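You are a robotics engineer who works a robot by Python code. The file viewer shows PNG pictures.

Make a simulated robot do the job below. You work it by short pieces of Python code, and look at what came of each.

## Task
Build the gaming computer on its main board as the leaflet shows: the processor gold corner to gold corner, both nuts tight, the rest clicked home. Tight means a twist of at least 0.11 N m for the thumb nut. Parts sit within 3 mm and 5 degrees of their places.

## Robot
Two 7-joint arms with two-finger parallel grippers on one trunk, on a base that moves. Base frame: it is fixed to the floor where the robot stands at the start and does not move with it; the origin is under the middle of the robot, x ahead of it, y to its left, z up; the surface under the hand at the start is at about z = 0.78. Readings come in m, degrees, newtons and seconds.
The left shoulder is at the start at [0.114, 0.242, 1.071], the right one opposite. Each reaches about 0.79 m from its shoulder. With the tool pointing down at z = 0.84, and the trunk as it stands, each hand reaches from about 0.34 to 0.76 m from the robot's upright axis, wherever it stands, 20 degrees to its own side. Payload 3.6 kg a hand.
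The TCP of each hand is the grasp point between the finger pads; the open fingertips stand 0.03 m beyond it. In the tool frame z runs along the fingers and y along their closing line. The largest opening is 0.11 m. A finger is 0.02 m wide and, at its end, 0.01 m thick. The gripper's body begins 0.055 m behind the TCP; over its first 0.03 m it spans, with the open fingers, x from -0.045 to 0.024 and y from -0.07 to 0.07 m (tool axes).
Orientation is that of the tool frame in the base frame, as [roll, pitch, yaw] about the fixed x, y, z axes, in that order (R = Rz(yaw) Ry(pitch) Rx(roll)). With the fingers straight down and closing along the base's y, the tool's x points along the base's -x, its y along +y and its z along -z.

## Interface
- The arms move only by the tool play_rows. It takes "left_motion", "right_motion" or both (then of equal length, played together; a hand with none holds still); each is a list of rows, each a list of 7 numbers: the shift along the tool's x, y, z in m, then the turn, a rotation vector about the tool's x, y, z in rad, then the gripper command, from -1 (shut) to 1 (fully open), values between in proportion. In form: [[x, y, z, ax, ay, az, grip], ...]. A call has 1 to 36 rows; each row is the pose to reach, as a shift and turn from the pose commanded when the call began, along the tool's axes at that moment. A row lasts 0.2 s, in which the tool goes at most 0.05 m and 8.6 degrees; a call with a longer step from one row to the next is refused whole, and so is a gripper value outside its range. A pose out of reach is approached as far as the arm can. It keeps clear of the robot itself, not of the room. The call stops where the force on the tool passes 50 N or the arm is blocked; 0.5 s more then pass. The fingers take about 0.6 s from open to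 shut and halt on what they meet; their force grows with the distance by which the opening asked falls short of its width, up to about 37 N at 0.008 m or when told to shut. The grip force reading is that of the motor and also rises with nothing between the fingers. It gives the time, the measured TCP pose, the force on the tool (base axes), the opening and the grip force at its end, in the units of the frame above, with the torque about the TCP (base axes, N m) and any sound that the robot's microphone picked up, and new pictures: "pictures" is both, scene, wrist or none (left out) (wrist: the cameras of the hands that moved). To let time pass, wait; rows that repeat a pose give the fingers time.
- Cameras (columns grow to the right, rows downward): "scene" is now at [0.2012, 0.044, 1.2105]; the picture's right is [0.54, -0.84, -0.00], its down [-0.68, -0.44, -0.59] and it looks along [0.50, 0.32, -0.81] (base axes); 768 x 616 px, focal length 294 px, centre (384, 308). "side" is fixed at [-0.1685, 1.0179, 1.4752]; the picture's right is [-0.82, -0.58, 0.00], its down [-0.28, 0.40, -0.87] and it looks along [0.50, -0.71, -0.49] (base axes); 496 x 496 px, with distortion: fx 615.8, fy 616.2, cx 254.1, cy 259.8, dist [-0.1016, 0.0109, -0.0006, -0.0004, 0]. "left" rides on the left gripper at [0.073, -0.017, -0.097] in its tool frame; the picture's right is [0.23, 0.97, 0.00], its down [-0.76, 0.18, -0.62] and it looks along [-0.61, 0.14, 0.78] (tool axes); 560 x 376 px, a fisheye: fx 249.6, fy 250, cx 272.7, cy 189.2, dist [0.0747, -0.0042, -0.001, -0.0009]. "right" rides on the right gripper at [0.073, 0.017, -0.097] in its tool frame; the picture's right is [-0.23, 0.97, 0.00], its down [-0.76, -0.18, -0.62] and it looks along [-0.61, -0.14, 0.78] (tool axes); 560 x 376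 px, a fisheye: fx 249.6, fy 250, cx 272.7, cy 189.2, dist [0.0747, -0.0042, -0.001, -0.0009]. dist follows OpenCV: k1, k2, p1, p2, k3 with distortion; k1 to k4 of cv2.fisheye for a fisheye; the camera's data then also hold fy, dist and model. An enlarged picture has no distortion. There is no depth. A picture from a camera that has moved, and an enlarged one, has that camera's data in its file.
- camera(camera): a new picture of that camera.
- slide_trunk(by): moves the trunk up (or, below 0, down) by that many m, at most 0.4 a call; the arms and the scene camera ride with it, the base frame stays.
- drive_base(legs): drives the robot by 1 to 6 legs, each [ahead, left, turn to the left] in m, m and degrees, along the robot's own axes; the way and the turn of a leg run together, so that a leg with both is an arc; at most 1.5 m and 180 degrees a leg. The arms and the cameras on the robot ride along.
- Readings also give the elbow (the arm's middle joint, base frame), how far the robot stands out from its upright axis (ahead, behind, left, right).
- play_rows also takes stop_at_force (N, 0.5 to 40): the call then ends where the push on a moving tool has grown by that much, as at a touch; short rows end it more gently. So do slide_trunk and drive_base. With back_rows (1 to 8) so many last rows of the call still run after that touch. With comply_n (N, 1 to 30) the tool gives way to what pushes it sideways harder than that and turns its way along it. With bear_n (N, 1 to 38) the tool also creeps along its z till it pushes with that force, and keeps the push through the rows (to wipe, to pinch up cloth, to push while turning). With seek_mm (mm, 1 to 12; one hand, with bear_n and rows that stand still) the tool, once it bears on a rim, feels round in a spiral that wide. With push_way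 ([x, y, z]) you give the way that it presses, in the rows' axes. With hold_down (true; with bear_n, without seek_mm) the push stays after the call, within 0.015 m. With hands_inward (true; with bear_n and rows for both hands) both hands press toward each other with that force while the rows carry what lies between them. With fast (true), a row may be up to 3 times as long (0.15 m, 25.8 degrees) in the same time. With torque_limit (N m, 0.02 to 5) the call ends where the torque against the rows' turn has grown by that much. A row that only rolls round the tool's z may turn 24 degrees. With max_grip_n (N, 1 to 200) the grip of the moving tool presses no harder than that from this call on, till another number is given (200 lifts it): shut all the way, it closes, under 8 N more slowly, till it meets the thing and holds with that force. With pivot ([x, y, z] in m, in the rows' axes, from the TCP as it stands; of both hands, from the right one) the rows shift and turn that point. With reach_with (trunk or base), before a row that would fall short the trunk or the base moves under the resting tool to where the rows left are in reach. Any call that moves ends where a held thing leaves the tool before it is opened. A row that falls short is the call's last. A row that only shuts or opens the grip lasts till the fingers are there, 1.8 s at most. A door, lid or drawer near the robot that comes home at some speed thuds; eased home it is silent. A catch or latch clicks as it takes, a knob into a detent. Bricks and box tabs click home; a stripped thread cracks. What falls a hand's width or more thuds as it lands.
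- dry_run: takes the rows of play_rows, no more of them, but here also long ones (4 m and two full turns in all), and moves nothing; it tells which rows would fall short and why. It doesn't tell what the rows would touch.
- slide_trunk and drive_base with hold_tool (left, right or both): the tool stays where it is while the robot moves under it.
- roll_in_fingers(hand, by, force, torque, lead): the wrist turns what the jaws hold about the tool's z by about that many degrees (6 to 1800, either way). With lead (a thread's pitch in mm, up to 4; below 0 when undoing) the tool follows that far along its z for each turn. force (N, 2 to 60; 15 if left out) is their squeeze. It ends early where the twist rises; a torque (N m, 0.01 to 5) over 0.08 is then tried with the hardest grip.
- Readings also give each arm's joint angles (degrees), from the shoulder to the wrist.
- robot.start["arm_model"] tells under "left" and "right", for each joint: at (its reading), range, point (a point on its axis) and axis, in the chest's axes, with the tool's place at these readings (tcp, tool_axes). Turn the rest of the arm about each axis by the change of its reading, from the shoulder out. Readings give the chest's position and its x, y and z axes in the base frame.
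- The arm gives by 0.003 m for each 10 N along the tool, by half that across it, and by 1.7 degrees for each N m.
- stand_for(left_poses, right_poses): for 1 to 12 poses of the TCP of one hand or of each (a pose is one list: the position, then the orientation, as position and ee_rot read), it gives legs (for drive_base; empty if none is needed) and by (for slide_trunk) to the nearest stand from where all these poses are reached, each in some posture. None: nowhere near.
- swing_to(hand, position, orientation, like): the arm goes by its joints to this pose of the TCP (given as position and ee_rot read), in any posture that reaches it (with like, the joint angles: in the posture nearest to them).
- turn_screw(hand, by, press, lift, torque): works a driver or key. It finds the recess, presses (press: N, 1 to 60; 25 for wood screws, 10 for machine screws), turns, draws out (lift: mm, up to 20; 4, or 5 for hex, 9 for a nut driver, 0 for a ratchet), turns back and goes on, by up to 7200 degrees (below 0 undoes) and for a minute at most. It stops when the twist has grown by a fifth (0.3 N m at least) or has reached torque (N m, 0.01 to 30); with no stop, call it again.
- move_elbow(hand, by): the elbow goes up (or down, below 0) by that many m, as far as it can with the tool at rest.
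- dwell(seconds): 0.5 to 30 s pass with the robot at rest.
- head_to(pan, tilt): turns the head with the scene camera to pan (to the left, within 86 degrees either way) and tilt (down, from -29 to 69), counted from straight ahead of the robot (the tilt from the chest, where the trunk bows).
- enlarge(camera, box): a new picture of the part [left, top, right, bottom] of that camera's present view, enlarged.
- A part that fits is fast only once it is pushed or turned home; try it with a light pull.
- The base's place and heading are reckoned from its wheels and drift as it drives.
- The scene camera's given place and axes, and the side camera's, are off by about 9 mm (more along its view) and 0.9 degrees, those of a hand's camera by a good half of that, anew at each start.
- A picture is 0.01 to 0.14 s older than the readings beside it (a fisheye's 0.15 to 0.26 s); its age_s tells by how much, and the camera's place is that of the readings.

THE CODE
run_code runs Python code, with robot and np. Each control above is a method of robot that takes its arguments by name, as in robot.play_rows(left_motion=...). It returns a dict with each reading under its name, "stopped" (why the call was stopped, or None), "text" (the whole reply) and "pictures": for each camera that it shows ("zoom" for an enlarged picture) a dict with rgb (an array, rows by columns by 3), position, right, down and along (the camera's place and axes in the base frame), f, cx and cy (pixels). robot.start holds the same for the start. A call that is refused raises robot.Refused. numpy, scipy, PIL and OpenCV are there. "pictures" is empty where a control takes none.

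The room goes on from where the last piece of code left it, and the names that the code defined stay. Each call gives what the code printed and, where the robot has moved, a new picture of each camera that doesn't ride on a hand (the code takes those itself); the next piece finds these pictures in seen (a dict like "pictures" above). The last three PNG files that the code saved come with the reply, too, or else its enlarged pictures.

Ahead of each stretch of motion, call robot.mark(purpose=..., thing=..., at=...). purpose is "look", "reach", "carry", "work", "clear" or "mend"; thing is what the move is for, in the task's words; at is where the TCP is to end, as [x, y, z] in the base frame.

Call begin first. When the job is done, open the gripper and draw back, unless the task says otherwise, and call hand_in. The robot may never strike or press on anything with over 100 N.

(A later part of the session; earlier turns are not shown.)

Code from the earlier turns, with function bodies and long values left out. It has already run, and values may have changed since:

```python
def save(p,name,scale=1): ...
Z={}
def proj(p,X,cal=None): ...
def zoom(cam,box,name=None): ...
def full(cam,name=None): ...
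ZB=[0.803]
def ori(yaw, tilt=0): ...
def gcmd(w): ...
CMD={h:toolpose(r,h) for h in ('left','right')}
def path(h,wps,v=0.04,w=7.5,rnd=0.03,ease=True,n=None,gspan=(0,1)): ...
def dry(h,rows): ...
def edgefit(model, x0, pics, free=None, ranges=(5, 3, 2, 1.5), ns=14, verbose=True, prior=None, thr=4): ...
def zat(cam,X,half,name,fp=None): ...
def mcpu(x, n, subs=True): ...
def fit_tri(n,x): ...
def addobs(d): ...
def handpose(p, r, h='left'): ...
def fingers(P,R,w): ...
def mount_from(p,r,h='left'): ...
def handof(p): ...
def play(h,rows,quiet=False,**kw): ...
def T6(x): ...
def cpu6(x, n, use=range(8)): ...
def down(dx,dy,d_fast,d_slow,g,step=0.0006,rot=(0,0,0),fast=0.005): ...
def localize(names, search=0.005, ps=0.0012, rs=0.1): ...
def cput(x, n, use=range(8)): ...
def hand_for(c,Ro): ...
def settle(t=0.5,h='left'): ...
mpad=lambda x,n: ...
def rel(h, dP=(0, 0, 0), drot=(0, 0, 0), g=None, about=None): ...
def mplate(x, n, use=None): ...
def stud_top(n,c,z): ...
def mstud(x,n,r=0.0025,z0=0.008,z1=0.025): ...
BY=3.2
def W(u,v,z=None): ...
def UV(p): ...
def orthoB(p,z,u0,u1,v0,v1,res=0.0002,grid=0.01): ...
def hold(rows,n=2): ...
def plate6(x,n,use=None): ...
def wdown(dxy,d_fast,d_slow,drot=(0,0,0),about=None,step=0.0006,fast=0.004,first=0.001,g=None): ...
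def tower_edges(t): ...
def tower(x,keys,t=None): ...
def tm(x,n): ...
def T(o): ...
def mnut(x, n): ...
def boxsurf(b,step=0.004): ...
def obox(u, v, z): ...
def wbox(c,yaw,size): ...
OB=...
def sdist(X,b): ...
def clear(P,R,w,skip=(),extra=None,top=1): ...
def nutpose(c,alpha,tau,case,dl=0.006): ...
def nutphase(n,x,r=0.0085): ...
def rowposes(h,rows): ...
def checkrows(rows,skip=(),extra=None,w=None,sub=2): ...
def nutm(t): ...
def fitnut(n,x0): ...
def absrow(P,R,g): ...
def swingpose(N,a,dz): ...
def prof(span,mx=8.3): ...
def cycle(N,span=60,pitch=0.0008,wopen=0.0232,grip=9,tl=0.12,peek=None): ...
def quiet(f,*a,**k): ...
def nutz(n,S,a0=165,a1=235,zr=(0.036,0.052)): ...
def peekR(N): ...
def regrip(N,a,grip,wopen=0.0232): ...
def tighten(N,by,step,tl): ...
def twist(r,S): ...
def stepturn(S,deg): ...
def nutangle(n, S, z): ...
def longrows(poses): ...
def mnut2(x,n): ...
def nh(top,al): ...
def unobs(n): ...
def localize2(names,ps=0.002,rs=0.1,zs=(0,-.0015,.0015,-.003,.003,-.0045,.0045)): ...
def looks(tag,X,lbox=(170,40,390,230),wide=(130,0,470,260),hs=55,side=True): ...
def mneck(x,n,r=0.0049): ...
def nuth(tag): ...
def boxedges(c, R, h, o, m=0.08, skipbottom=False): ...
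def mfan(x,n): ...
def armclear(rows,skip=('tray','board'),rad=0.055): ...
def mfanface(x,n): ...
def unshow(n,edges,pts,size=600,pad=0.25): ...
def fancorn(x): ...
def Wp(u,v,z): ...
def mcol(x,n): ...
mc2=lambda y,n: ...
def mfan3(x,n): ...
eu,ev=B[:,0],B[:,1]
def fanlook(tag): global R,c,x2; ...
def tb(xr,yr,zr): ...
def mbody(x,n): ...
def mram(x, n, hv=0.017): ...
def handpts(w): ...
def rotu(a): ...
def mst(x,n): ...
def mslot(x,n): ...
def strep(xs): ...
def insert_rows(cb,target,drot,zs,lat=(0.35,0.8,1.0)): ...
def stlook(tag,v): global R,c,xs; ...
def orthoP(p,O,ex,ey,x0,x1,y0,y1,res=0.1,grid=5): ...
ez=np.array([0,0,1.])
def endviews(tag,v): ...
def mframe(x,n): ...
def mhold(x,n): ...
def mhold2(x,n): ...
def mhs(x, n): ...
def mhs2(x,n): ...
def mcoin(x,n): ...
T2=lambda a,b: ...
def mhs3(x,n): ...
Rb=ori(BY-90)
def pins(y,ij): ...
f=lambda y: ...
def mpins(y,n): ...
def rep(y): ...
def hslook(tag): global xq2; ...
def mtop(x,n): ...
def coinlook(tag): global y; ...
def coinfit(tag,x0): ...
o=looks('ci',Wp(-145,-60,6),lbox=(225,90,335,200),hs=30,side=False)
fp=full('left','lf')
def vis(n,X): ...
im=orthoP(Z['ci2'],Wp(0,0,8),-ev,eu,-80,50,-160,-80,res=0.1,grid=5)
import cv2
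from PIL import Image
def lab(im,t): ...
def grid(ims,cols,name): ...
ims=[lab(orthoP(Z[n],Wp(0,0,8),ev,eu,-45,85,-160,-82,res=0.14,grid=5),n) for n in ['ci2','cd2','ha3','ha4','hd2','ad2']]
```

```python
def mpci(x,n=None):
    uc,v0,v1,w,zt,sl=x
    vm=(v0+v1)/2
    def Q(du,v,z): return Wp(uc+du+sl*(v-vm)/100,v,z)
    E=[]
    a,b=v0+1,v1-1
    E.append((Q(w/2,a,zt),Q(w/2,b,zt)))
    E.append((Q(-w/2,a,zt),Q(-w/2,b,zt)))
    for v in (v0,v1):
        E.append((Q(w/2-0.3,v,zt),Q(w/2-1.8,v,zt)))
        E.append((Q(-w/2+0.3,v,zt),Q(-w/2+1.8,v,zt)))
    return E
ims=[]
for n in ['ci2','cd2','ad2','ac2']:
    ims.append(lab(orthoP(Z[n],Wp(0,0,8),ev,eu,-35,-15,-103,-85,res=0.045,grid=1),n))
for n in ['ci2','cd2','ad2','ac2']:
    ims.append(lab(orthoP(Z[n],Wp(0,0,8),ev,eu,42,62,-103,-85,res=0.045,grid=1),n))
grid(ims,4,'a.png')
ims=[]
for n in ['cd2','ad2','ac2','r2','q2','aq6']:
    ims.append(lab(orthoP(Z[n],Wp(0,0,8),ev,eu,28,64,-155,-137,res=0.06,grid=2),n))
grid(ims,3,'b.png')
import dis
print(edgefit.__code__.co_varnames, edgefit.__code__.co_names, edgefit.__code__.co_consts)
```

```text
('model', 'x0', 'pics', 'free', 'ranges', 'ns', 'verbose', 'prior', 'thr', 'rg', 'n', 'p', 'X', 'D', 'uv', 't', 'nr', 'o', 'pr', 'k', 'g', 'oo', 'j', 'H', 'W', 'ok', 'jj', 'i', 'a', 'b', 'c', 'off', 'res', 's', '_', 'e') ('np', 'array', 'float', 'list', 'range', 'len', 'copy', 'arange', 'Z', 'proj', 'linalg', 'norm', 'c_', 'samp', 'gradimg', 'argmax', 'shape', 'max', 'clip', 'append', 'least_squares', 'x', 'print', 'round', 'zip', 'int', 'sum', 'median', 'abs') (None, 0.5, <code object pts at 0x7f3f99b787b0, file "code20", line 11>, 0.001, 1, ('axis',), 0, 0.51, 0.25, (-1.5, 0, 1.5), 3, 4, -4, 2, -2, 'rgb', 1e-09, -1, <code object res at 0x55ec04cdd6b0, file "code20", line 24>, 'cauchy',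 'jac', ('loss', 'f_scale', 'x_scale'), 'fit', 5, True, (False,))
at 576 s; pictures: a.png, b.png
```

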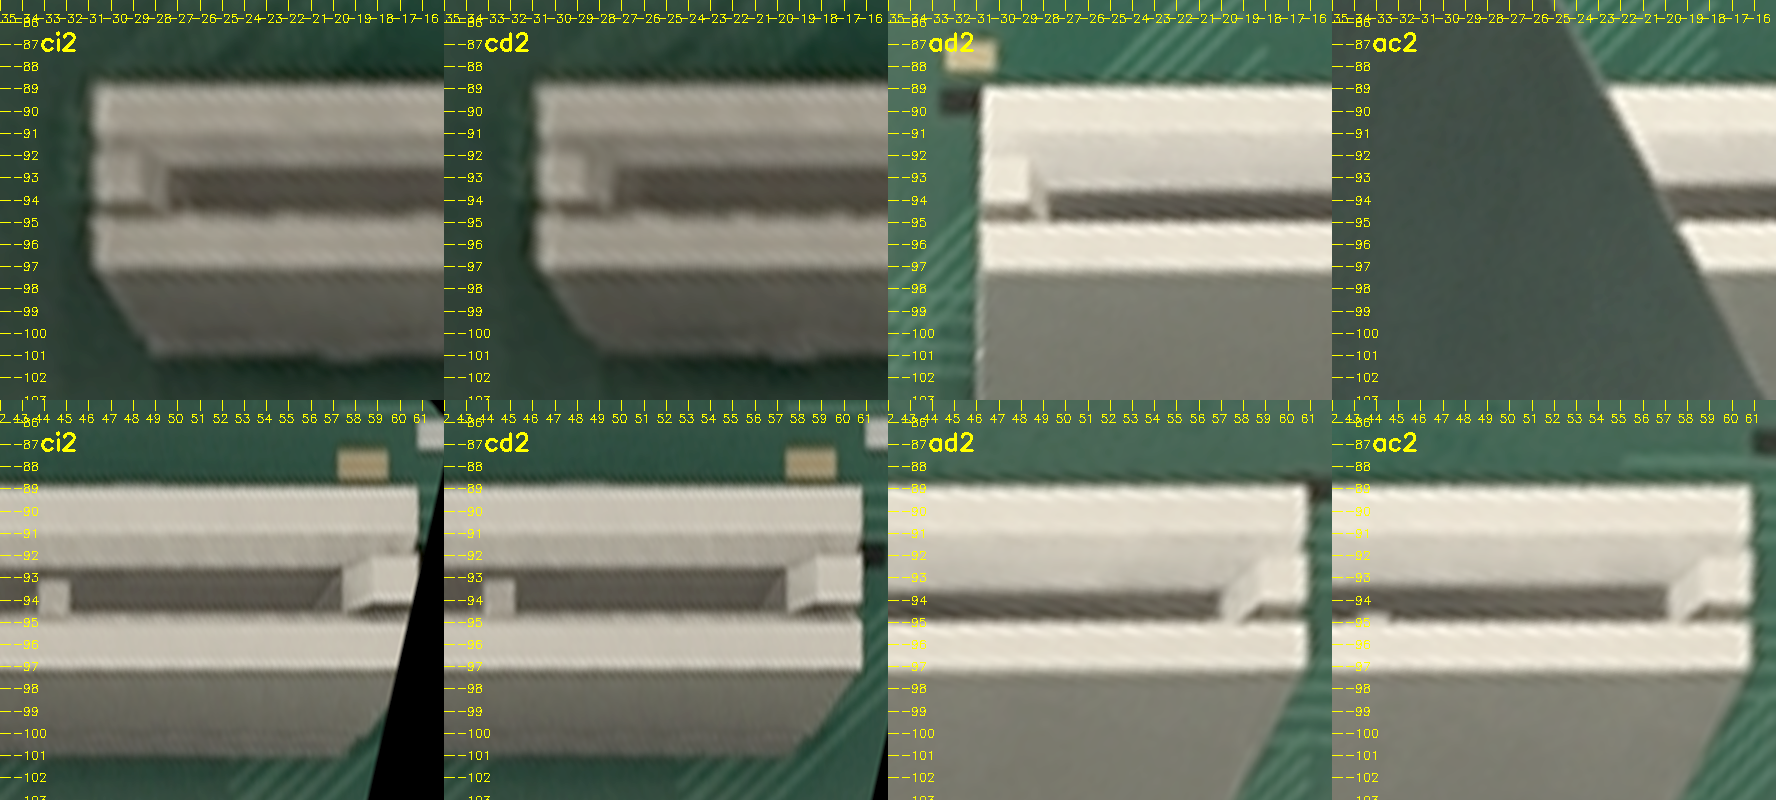

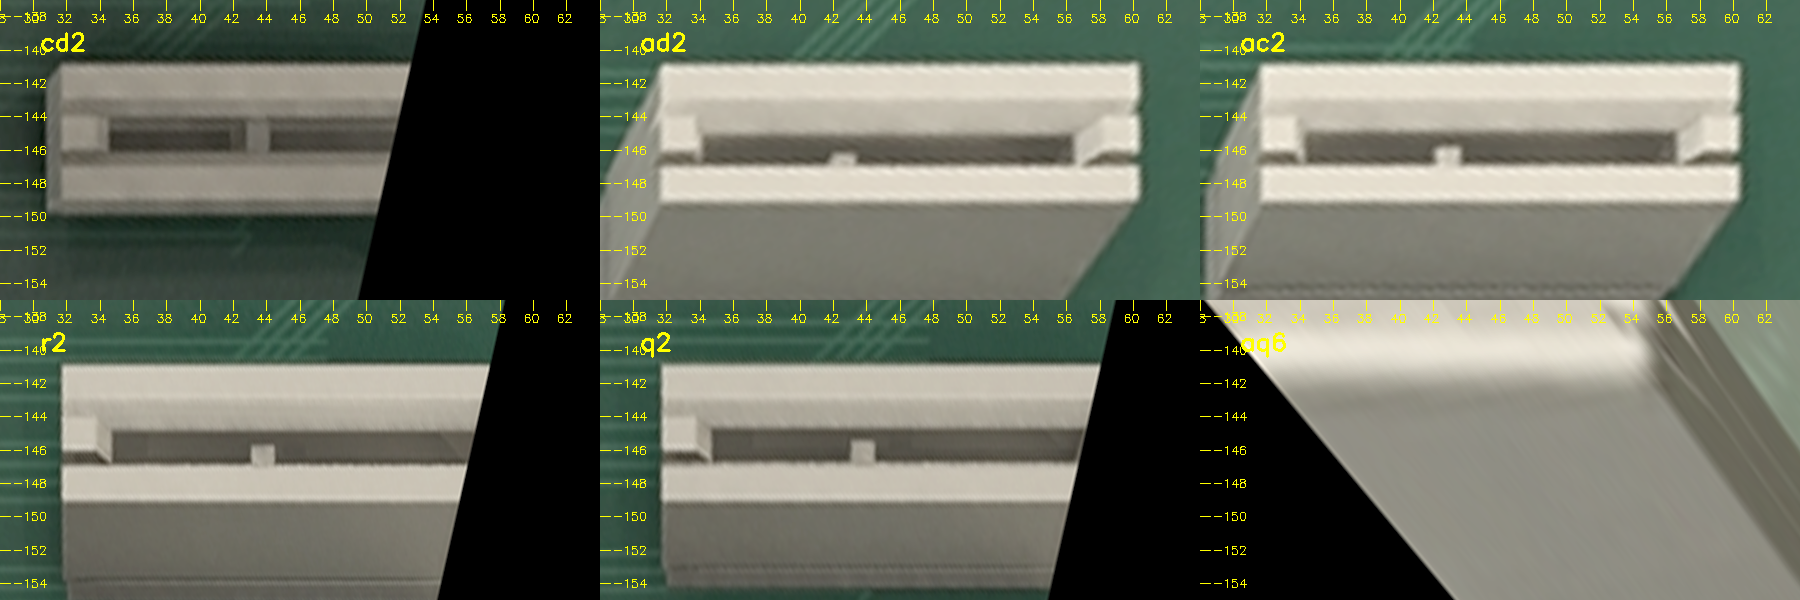

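```python
def uvz(X):
    a=UV(np.array(X)); return np.array([a[0]*1000,a[1]*1000,(X[2]-ZB[0])*1000])
for nm,X in [('g0',Wp(-212,-200,-16)),('g1',Wp(-212,-295,-16)),('w',Wp(-274,-287,-16))]:
    L=[(round(float(vis(n,X)[1]),1),n,np.round(uvz(Z[n]['position'])).astype(int).tolist()) for n in Z if vis(n,X)[0]]
    L.sort(reverse=True); print(nm)
    for l in L[:45]: print('  ',l)
```

```text
g0
   (4.7, 'h6', [-411, -366, 428])
   (3.8, 'ra3', [-427, -299, 409])
   (3.8, 'co3', [-427, -299, 409])
   (3.3, 't5', [-426, -299, 407])
   (3.2, 't2', [-426, -299, 407])
   (3.1, 'gp1', [-429, -299, 411])
   (3.0, 'gp3', [-427, -299, 409])
   (2.9, 's7', [-749, 698, 663])
   (2.9, 's5', [-749, 698, 663])
   (2.9, 'h2', [-411, -366, 428])
   (2.9, 'gp4', [-749, 698, 663])
   (2.9, 'e3', [-749, 698, 663])
   (2.9, 'c3', [-171, -369, 296])
   (2.8, 'b3', [-434, -295, 398])
   (2.7, 'rb4', [-749, 698, 663])
   (2.7, 'ra4', [-749, 698, 663])
   (2.6, 'h3', [-411, -366, 428])
   (2.4, 'q4', [-749, 698, 663])
   (2.1, 'aq1', [-324, 192, 47])
   (2.0, 'rj2', [-188, -270, 120])
   (2.0, 'c4', [-171, -369, 296])
   (1.9, 'ca0', [-289, -154, 105])
   (1.9, 'Ld', [-265, -18, 365])
   (1.8, 'Rc', [-305, -389, 371])
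   (1.5, 'fd0', [17, -129, 203])
   (1.4, 'hf2', [-155, -44, 136])
   (1.4, 'he2', [-156, -44, 134])
   (1.4, 'hd2', [-152, -47, 143])
   (1.4, 'C2', [-162, -376, 123])
   (1.3, 'as1', [-324, 188, 26])
   (1.3, 'ar1', [-324, 192, 47])
   (1.2, 's2', [-749, 698, 663])
   (1.2, 'ci2', [-162, 11, 132])
   (1.2, 'ch2', [-163, 11, 130])
   (1.2, 'cg2', [-163, 11, 131])
   (1.2, 'cf2', [-163, 10, 131])
   (1.2, 'ce2', [-163, 13, 132])
   (1.2, 'cd2', [-163, 13, 136])
   (1.1, 'lf', [-162, 11, 132])
   (1.0, 'Q0', [-231, 34, 125])
   (0.9, 'z2', [-16, 72, 229])
   (0.8, 'y2', [-15, 74, 244])
   (0.8, 'nl9_2', [-28, 187, 79])
   (0.8, 'nl6_2', [-29, 186, 76])
   (0.8, 'nl30_2', [-29, 188, 74])
g1
   (6.7, 'hs3', [-427, -299, 409])
   (5.8, 'hc3', [-427, -299, 410])
   (4.6, 'hs4', [-749, 698, 663])
   (4.4, 'h6', [-411, -366, 428])
   (4.3, 'rb7', [-187, -214, 120])
   (4.1, 'e2', [-425, -299, 406])
   (4.1, 'd3', [-425, -299, 406])
   (4.0, 'co3', [-427, -299, 409])
   (3.9, 'Le', [-265, -18, 365])
   (3.8, 'Rb', [-305, -389, 371])
   (3.7, 'h7', [-411, -366, 428])
   (3.5, 't5', [-426, -299, 407])
   (3.4, 't2', [-426, -299, 407])
   (3.3, 'co4', [-749, 698, 663])
   (3.2, 'gp3', [-427, -299, 409])
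   (3.2, 'gp1', [-429, -299, 411])
   (3.0, 'b3', [-434, -295, 398])
   (2.8, 's5', [-749, 698, 663])
   (2.8, 'gp4', [-749, 698, 663])
   (2.8, 'e3', [-749, 698, 663])
   (2.7, 'h2', [-411, -366, 428])
   (2.4, 'c4', [-171, -369, 296])
   (2.3, 'rj2', [-188, -270, 120])
   (2.2, 'hc0', [-188, -264, 109])
   (2.0, 'Ld', [-265, -18, 365])
   (2.0, 'C2', [-162, -376, 123])
   (1.7, 'aq1', [-324, 192, 47])
   (1.7, 'Rc', [-305, -389, 371])
   (1.3, 'ca0', [-289, -154, 105])
   (1.2, 's2', [-749, 698, 663])
   (1.1, 'hf2', [-155, -44, 136])
   (1.1, 'he2', [-156, -44, 134])
   (1.1, 'hd2', [-152, -47, 143])
   (1.1, 'as1', [-324, 188, 26])
   (1.1, 'ar1', [-324, 192, 47])
   (1.0, 'ci2', [-162, 11, 132])
   (1.0, 'ch2', [-163, 11, 130])
   (1.0, 'cg2', [-163, 11, 131])
   (1.0, 'cf2', [-163, 10, 131])
   (1.0, 'ce2', [-163, 13, 132])
   (1.0, 'cd2', [-163, 13, 136])
   (1.0, 'C1', [-171, -369, 296])
   (0.8, 'lf', [-162, 11, 132])
   (0.8, 'ab2', [-18, 73, 218])
   (0.8, 'aa2', [-16, 71, 219])
w
   (6.2, 'ca3', [-428, -299, 411])
   (6.0, 'cc4', [-749, 698, 663])
   (6.0, 'ca4', [-749, 698, 663])
   (5.9, 'cb4', [-749, 698, 663])
   (5.1, 'h6', [-411, -366, 428])
   (4.4, 'co3', [-427, -299, 409])
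   (4.1, 'c7', [-171, -369, 296])
   (3.8, 't5', [-426, -299, 407])
   (3.5, 'gp1', [-429, -299, 411])
   (3.4, 'gp3', [-427, -299, 409])
   (3.4, 'co4', [-749, 698, 663])
   (3.2, 'b3', [-434, -295, 398])
   (3.1, 'h2', [-411, -366, 428])
   (2.9, 's5', [-749, 698, 663])
   (2.8, 'gp4', [-749, 698, 663])
   (2.6, 'hc0', [-188, -264, 109])
   (2.6, 'c4', [-171, -369, 296])
   (2.4, 'C2', [-162, -376, 123])
   (1.9, 'Rc', [-305, -389, 371])
   (1.4, 'ca0', [-289, -154, 105])
   (1.2, 's2', [-749, 698, 663])
   (1.2, 'hf2', [-155, -44, 136])
   (1.2, 'he2', [-156, -44, 134])
   (1.2, 'as1', [-324, 188, 26])
   (1.2, 'ar1', [-324, 192, 47])
   (1.1, 'hd2', [-152, -47, 143])
   (1.0, 'ci2', [-162, 11, 132])
   (1.0, 'ch2', [-163, 11, 130])
   (1.0, 'cg2', [-163, 11, 131])
   (1.0, 'cf2', [-163, 10, 131])
   (1.0, 'ce2', [-163, 13, 132])
   (1.0, 'cd2', [-163, 13, 136])
   (1.0, 'C1', [-171, -369, 296])
   (0.9, 'lf', [-162, 11, 132])
   (0.8, 'Q0', [-231, 34, 125])
   (0.7, 'S2', [-426, -299, 407])
   (0.5, 'w0', [-324, 192, 47])
   (0.5, 'AQ0', [-324, 192, 47])
at 576 s; pictures: none, as the robot has not moved
```

```python
ims=[lab(cv2.resize(Z[n]['rgb'],None,fx=620/Z[n]['rgb'].shape[1],fy=620/Z[n]['rgb'].shape[1],interpolation=cv2.INTER_CUBIC),n) for n in ['c3','c4','c7','rj2','hc0','C2','gp1','gp4','h6']]
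grid(ims,3,'a.png')
```

```text
at 576 s; pictures: a.png
```

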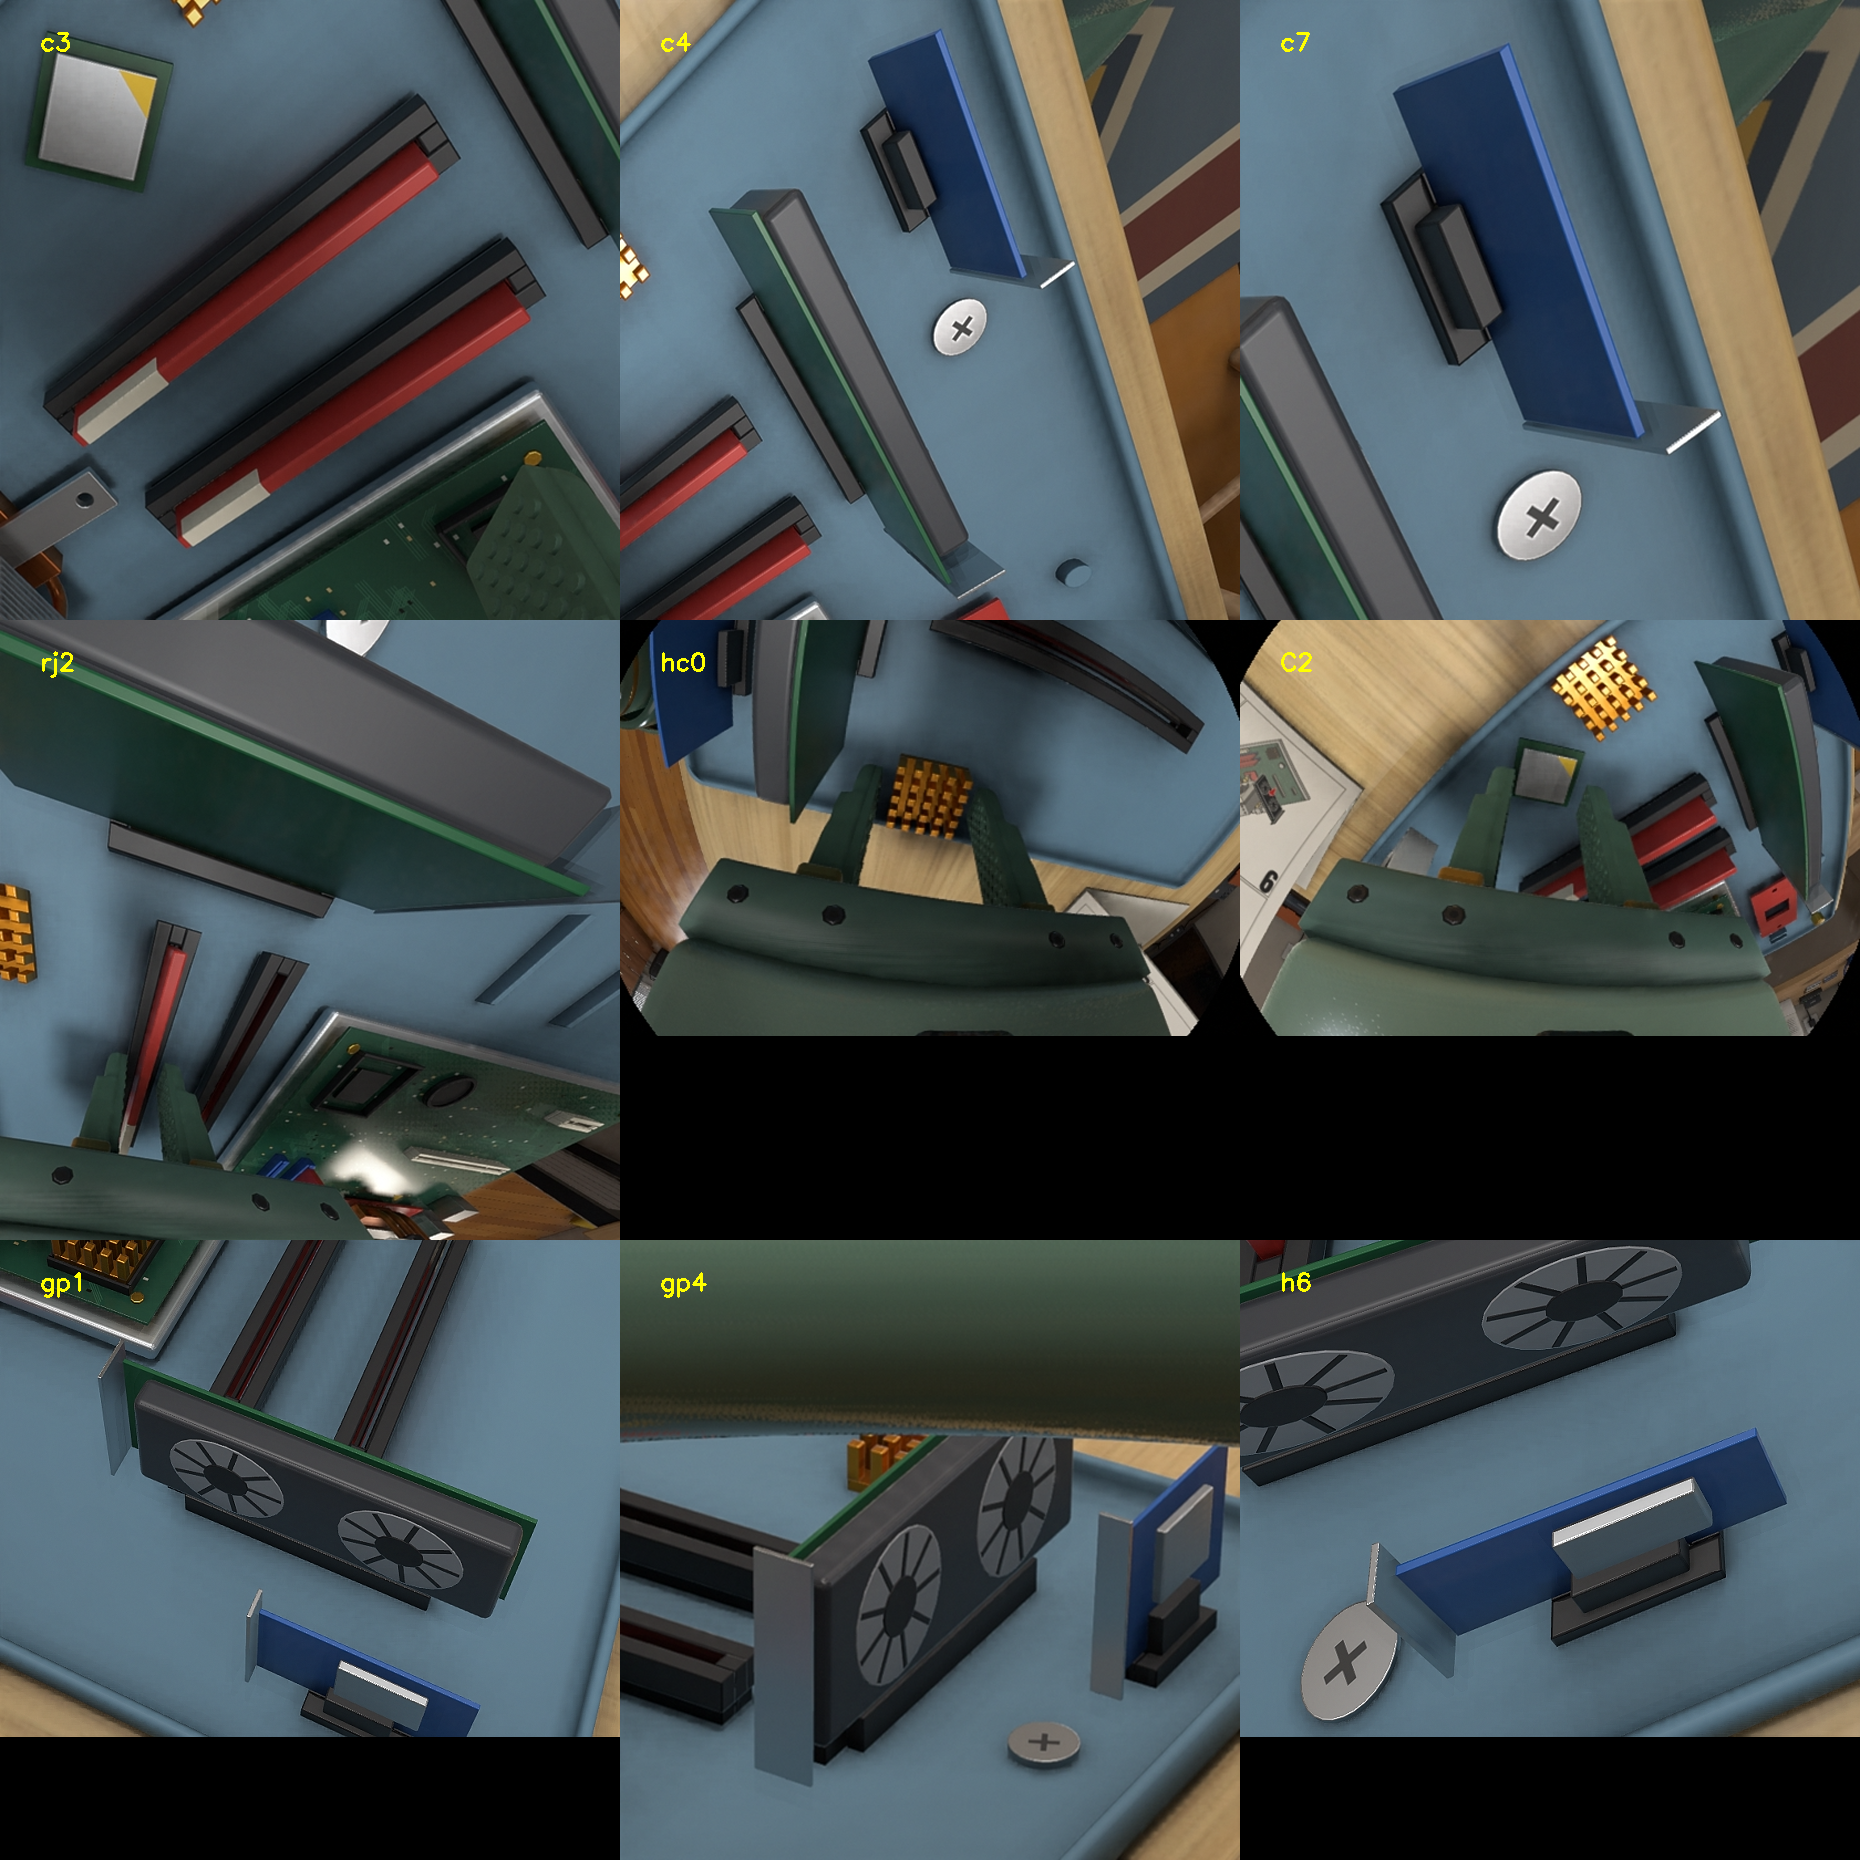

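```python
a=zoom('scene',(528,295,600,355),'lf9'); b=zoom('scene',(590,305,730,395),'lf10')
grid([Z['lf9']['rgb'],Z['lf10']['rgb']],2,'b.png')
ims=[]
for n,u in [('rj2',-212),('c4',-212),('gp1',-226),('gp4',-226)]:
    im=orthoP(Z[n],Wp(u,0,0),ev,ez,-335,-155,-30,62,res=0.2,grid=10)
    im=(255*(im/255.)**0.6).astype(np.uint8)
    ims.append(lab(im,n))
grid(ims,2,'a.png')
```

```text
at 576 s; pictures: b.png, a.png
```

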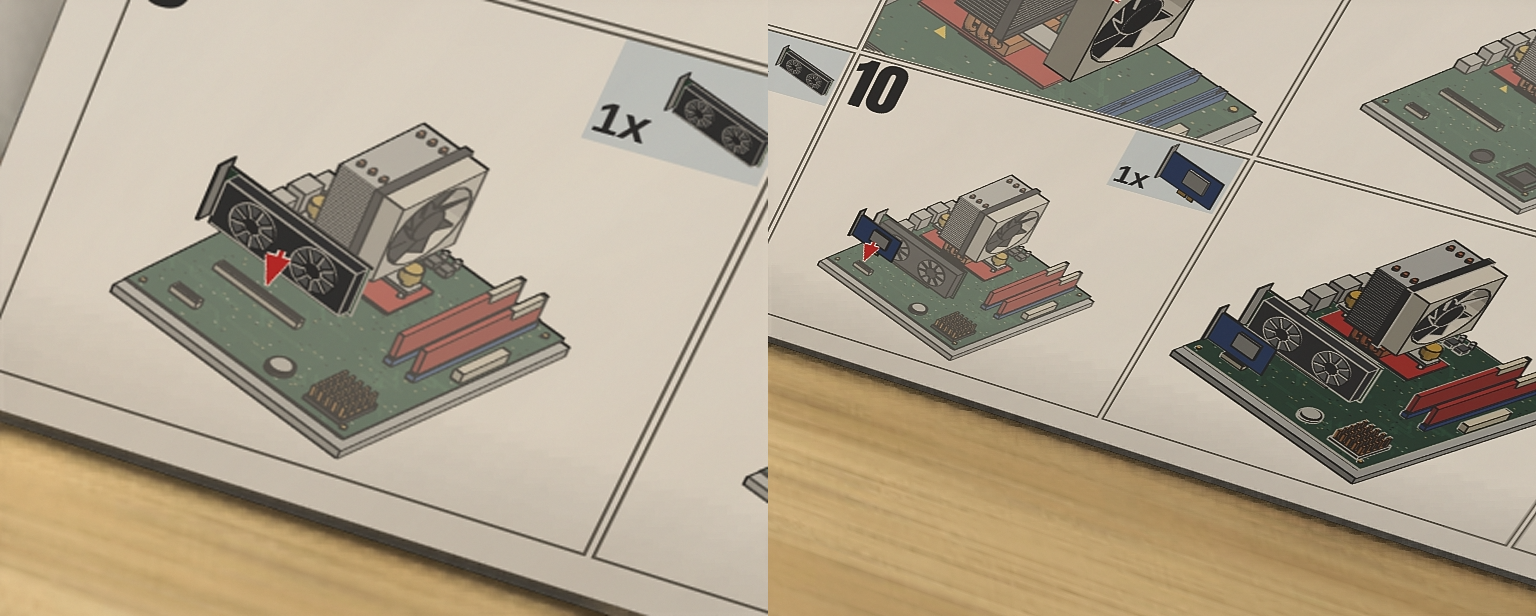

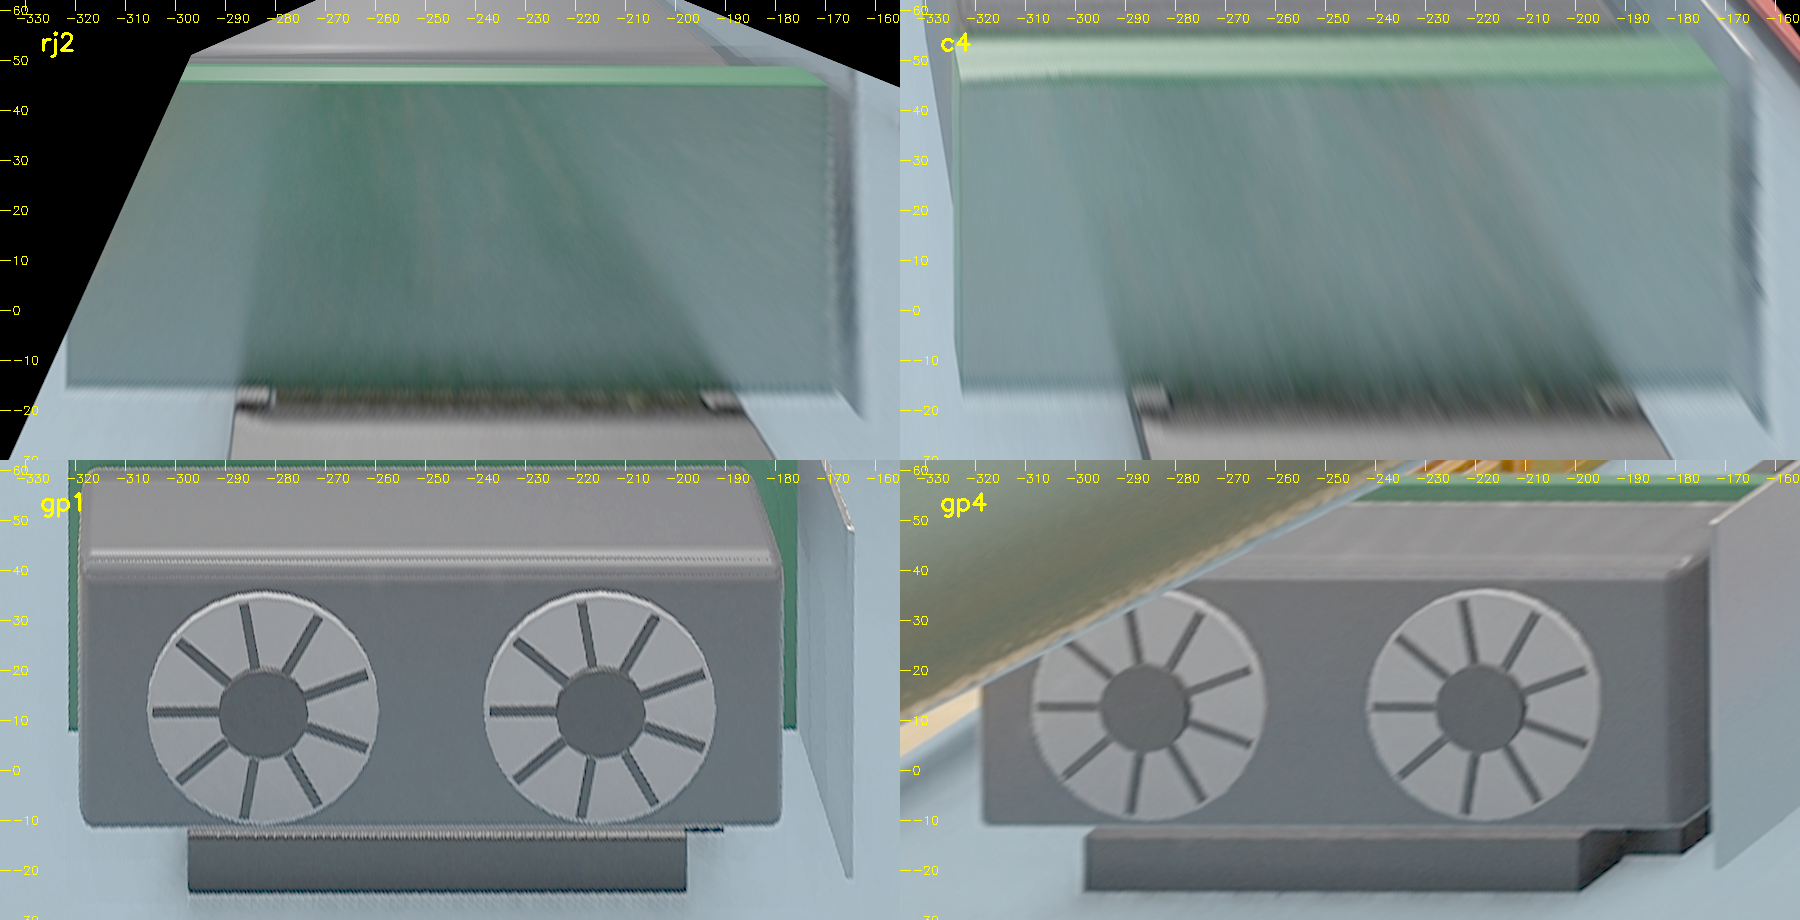

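```python
from scipy.spatial.transform import Rotation as Rot
def leanR(psi,th): return Rot.from_rotvec(-np.radians(th)*eu).as_matrix()@ori(psi)
print(np.round(leanR(BY-90,28).T@np.c_[eu,ev,ez],3))
for k in ['gpu','gpub','wifi','wifib','fins','fan','collar','io','io1','vrm','slots','nutL','nutR','bar']:
    print(k,OB[k])
for nm,psi in [('A',BY-90),('B',BY+90)]:
    for th in (0,15,20,25,30):
        R=leanR(psi,th)
        v=15+22*np.sin(np.radians(th))
        for zt in (78,):
            P=Wp(-99.2,v,zt)
            print(nm,th,round(v,1),clear(P,R,0.03,skip=('gpu','gpub','slots'),top=2))
```

```text
[[-0.     0.883 -0.469]
 [ 1.     0.    -0.   ]
 [ 0.    -0.469 -0.883]]
gpu (array([0.4131, 0.1066, 0.822 ]), array([[ 0.9984, -0.0558,  0.    ],
       [ 0.0558,  0.9984,  0.    ],
       [ 0.    ,  0.    ,  1.    ]]), array([0.0071, 0.0775, 0.034 ]))
gpub (array([0.4078, 0.1842, 0.8304]), array([[ 0.9984, -0.0558,  0.    ],
       [ 0.0558,  0.9984,  0.    ],
       [ 0.    ,  0.    ,  1.    ]]), array([0.0089, 0.0008, 0.0354]))
wifi (array([0.3593, 0.0631, 0.8158]), array([[ 0.9984, -0.0558,  0.    ],
       [ 0.0558,  0.9984,  0.    ],
       [ 0.    ,  0.    ,  1.    ]]), array([0.0026, 0.037 , 0.0278]))
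wifib (array([0.3558, 0.1004, 0.8243]), array([[ 0.9984, -0.0558,  0.    ],
       [ 0.0558,  0.9984,  0.    ],
       [ 0.    ,  0.    ,  1.    ]]), array([0.0052, 0.0008, 0.0293]))
fins (array([0.6184, 0.3631, 0.9061]), array([[ 0.9984, -0.0558,  0.    ],
       [ 0.0558,  0.9984,  0.    ],
       [ 0.    ,  0.    ,  1.    ]]), array([0.0462, 0.0211, 0.048 ]))
fan (array([0.6203, 0.3295, 0.9062]), array([[ 0.9984, -0.0558,  0.    ],
       [ 0.0558,  0.9984,  0.    ],
       [ 0.    ,  0.    ,  1.    ]]), array([0.046 , 0.0126, 0.0461]))
collar (array([0.6197, 0.3404, 0.9051]), array([[ 0.9984, -0.0558,  0.    ],
       [ 0.0558,  0.9984,  0.    ],
       [ 0.    ,  0.    ,  1.    ]]), array([0.049 , 0.0046, 0.0495]))
io (array([0.6398, 0.4468, 0.8239]), array([[ 0.9984, -0.0558,  0.    ],
       [ 0.0558,  0.9984,  0.    ],
       [ 0.    ,  0.    ,  1.    ]]), array([0.042 , 0.0095, 0.0118]))
io1 (array([0.5793, 0.4434, 0.8201]), array([[ 0.9984, -0.0558,  0.    ],
       [ 0.0558,  0.9984,  0.    ],
       [ 0.    ,  0.    ,  1.    ]]), array([0.0115, 0.0095, 0.008 ]))
vrm (array([0.6734, 0.3646, 0.8171]), array([[ 0.9984, -0.0558,  0.    ],
       [ 0.0558,  0.9984,  0.    ],
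       [ 0.    ,  0.    ,  1.    ]]), array([0.011 , 0.0435, 0.005 ]))
slots (array([0.6291, 0.2495, 0.8161]), array([[ 0.9984, -0.0558,  0.    ],
       [ 0.0558,  0.9984,  0.    ],
       [ 0.    ,  0.    ,  1.    ]]), array([0.0707, 0.0161, 0.004 ]))
nutL (array([0.6156, 0.4129, 0.8461]), array([[ 0.9984, -0.0558,  0.    ],
       [ 0.0558,  0.9984,  0.    ],
       [ 0.    ,  0.    ,  1.    ]]), array([0.009 , 0.009 , 0.0105]))
nutR (array([0.6212, 0.3131, 0.8456]), array([[ 0.9984, -0.0558,  0.    ],
       [ 0.0558,  0.9984,  0.    ],
       [ 0.    ,  0.    ,  1.    ]]), array([0.009 , 0.009 , 0.0105]))
bar (array([0.6184, 0.363 , 0.8333]), array([[ 0.9984, -0.0558,  0.    ],
       [ 0.0558,  0.9984,  0.    ],
       [ 0.    ,  0.    ,  1.    ]]), array([0.009 , 0.059 , 0.0022]))
A 0 15.0 [(-2.2, 'body', 'fins'), (9.0, 'body', 'collar')]
A 15 20.7 [(-2.2, 'body', 'fins'), (21.5, 'fingers', 'fins')]
A 20 22.5 [(-2.2, 'body', 'fins'), (21.6, 'fingers', 'fins')]
A 25 24.3 [(4.5, 'body', 'fins'), (22.5, 'fingers', 'fins')]
A 30 26.0 [(11.4, 'body', 'fins'), (22.5, 'fingers', 'fins')]
B 0 15.0 [(-2.2, 'body', 'fins'), (10.0, 'body', 'collar')]
B 15 20.7 [(-2.2, 'body', 'fins'), (21.5, 'fingers', 'fins')]
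B 20 22.5 [(-1.6, 'body', 'fins'), (21.6, 'fingers', 'fins')]
B 25 24.3 [(5.4, 'body', 'fins'), (22.5, 'fingers', 'fins')]
B 30 26.0 [(12.3, 'body', 'fins'), (22.5, 'fingers', 'fins')]
at 576 s; pictures: none, as the robot has not moved
```

```python
P0,R0=CMD['left']
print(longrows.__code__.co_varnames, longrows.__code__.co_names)
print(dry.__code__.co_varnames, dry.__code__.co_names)
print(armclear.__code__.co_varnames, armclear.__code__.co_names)
def lrows(poses,h='left'):
    P0,R0=CMD[h]; out=[]
    for P,R,g in poses:
        out.append(list(map(float,np.r_[R0.T@(P-P0),Rot.from_matrix(R0.T@R).as_rotvec(),g])))
    return out
th=28
RA=leanR(BY-90,th)
poses=[(Wp(-145,-60,110),R0,-0.3),(Wp(-219,-227,100),RA,-0.3),(Wp(-219,-227,54),RA,-0.3),(Wp(-219,-227,130),RA,-0.3),(Wp(-110,25,130),RA,-0.3),(Wp(-99,25,78),RA,-0.3),(Wp(-99,25,65),RA,-0.3)]
r=robot.dry_run(left_motion=lrows(poses)); print(r['text'])
```

```text
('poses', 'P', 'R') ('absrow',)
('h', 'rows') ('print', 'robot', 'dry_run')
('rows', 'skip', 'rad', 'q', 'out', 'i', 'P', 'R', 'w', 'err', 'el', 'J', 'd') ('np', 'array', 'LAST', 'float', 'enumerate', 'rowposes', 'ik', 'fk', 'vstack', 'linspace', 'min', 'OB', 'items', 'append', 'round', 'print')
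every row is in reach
at 576 s; pictures: scene, side
```

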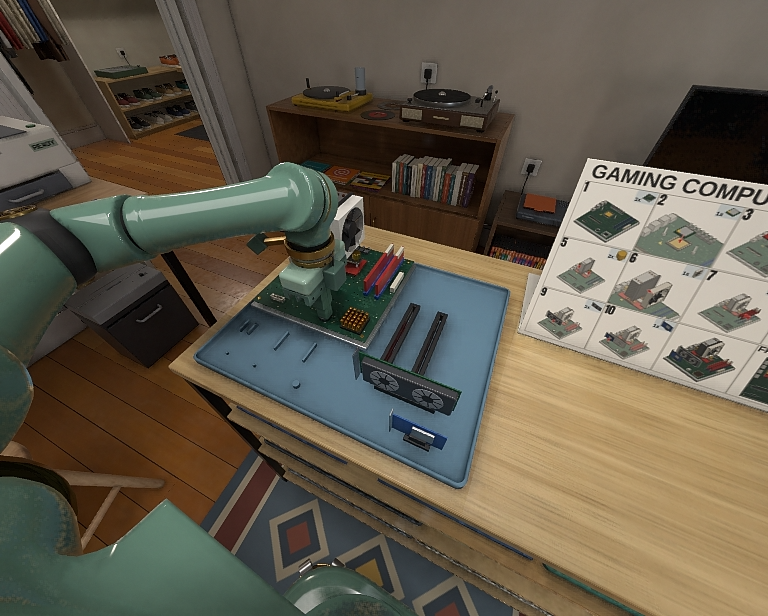

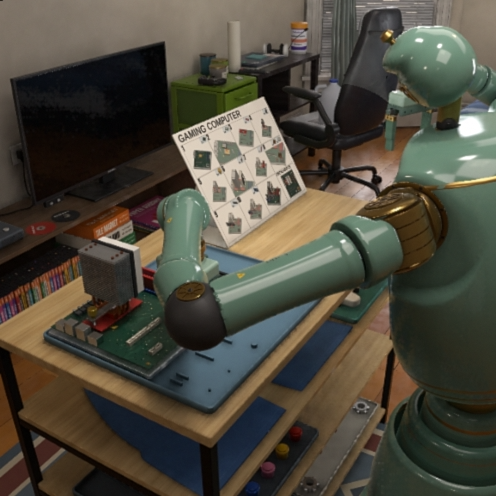

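```python
zat('scene',Wp(-120,-110,0),62,'ga1'); zat('scene',Wp(-218,-200,15),45,'ga2'); zat('scene',Wp(-218,-290,15),45,'ga3'); zat('scene',Wp(-275,-285,5),55,'ga4')
localize(['ga1','ga2','ga3','ga4'])
ims=[]
for n in ['rj2','c4','c3']:
    im=orthoP(Z[n],Wp(-212,0,0),ev,ez,-330,-160,-30,-5,res=0.09,grid=5)
    im=(255*(im/255.)**0.5).astype(np.uint8)
    ims.append(lab(im,n))
for n in ['rj2','c4','c3']:
    im=orthoP(Z[n],Wp(0,0,-16.3),ev,eu,-330,-160,-220,-198,res=0.09,grid=5)
    im=(255*(im/255.)**0.5).astype(np.uint8)
    ims.append(lab(im,n))
grid(ims,1,'a.png')
```

```text
ga1 36 matched 33 shift mm [-0.03  0.02]
ga2 no match
ga3 no specks
ga4 no specks
localized ['ga1', 'ga2', 'ga3', 'ga4'] [-0.68 -0.47  0.37] [-0.     0.039  0.064] rms 0.04
at 576 s; pictures: a.png
```

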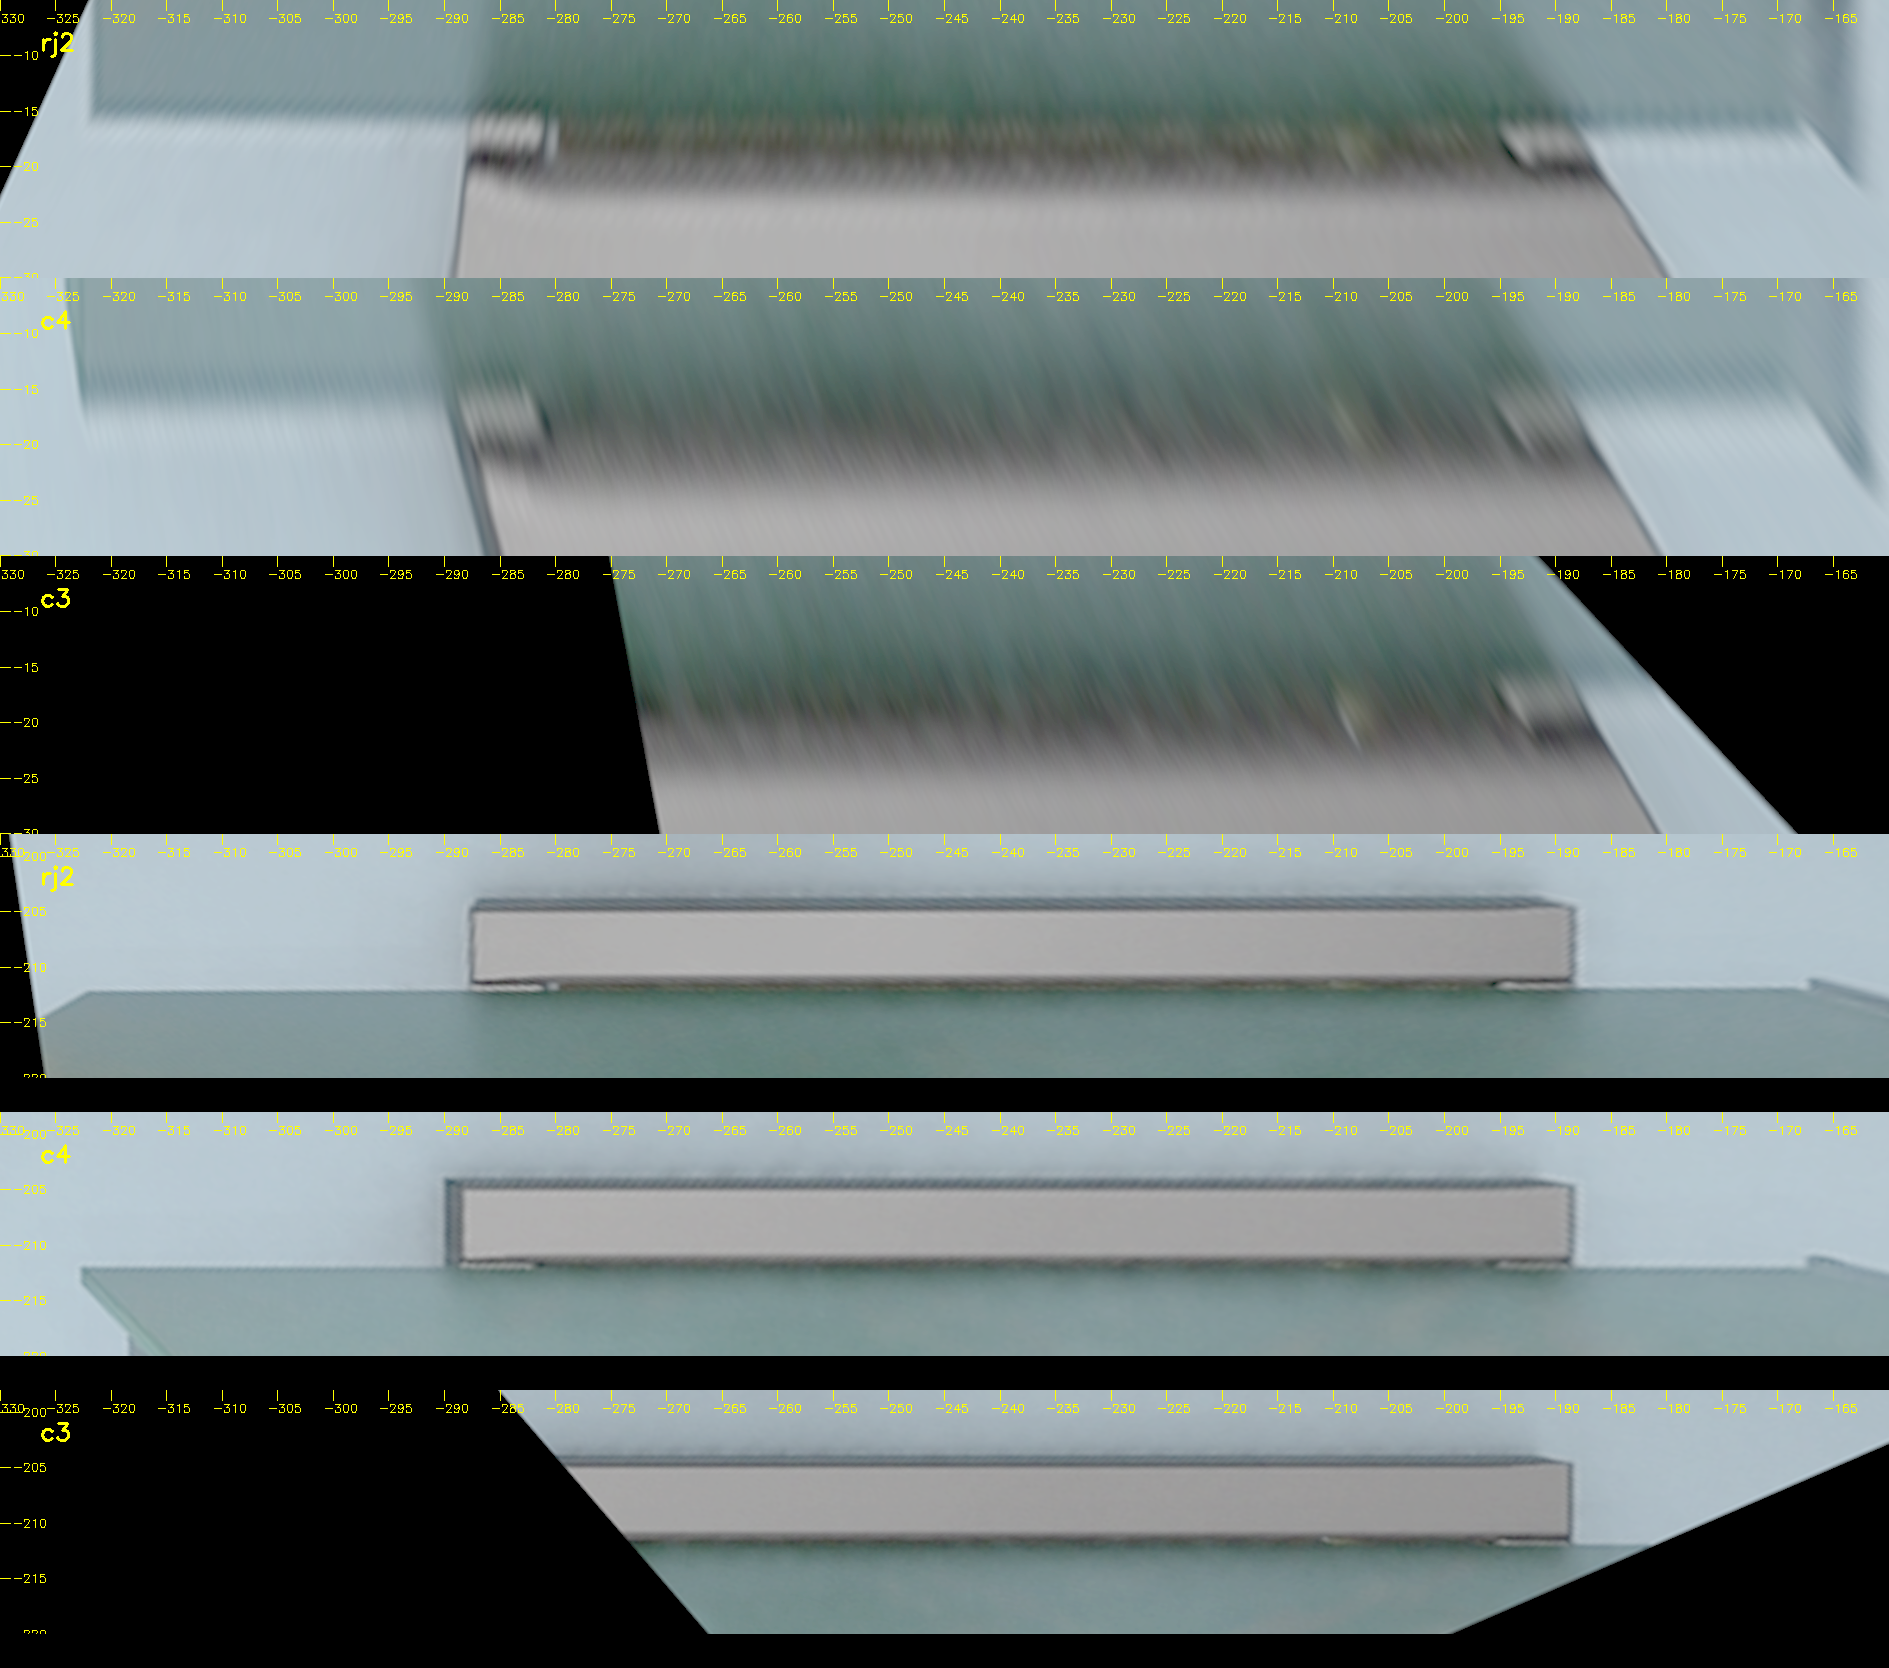

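```python
Ph,Rh=o
CMDsave=CMD['left']
g30=gcmd(0.032)
Pg=Wp(-219.4,-228,51)
P0,R0=CMD['left']
wps=[(Wp(-146,-61,62),Rb,-0.9),(Wp(-160,-95,98),leanR(BY-90,6),g30),(Wp(-214,-200,102),leanR(BY-90,25),g30),(Wp(-219.4,-218,78),RA,g30),(Pg,RA,g30)]
rows=path('left',wps,v=0.028,rnd=0.025)
print(len(rows))
print(checkrows(rows,skip=('holder','board')))
armclear(rows)
for P,R,w in rowposes(rows): print(np.round(uvz(P),1),round(w,3))
print(robot.dry_run(left_motion=rows)['text'])
```

```text
12
12 rows; nearest: [((8.7, 'tips', 'gpu'), 10.0), ((8.8, 'fingers', 'gpu'), 11.5), ((16.1, 'tips', 'gpub'), 7.5), ((26.7, 'tips', 'hs'), 2.5)]
None
arm nearest (79, 'collar', 0) end q [ 71.  52. -61. 131. 109. -92.  13.] elbow [0.295 0.472 0.969]
Traceback (most recent call last):
  File "code194", line 11, in <module>
    for P,R,w in rowposes(rows): print(np.round(uvz(P),1),round(w,3))
                 ~~~~~~~~^^^^^^
TypeError: rowposes() missing 1 required positional argument: 'rows'
at 576 s; pictures: none, as the robot has not moved
```

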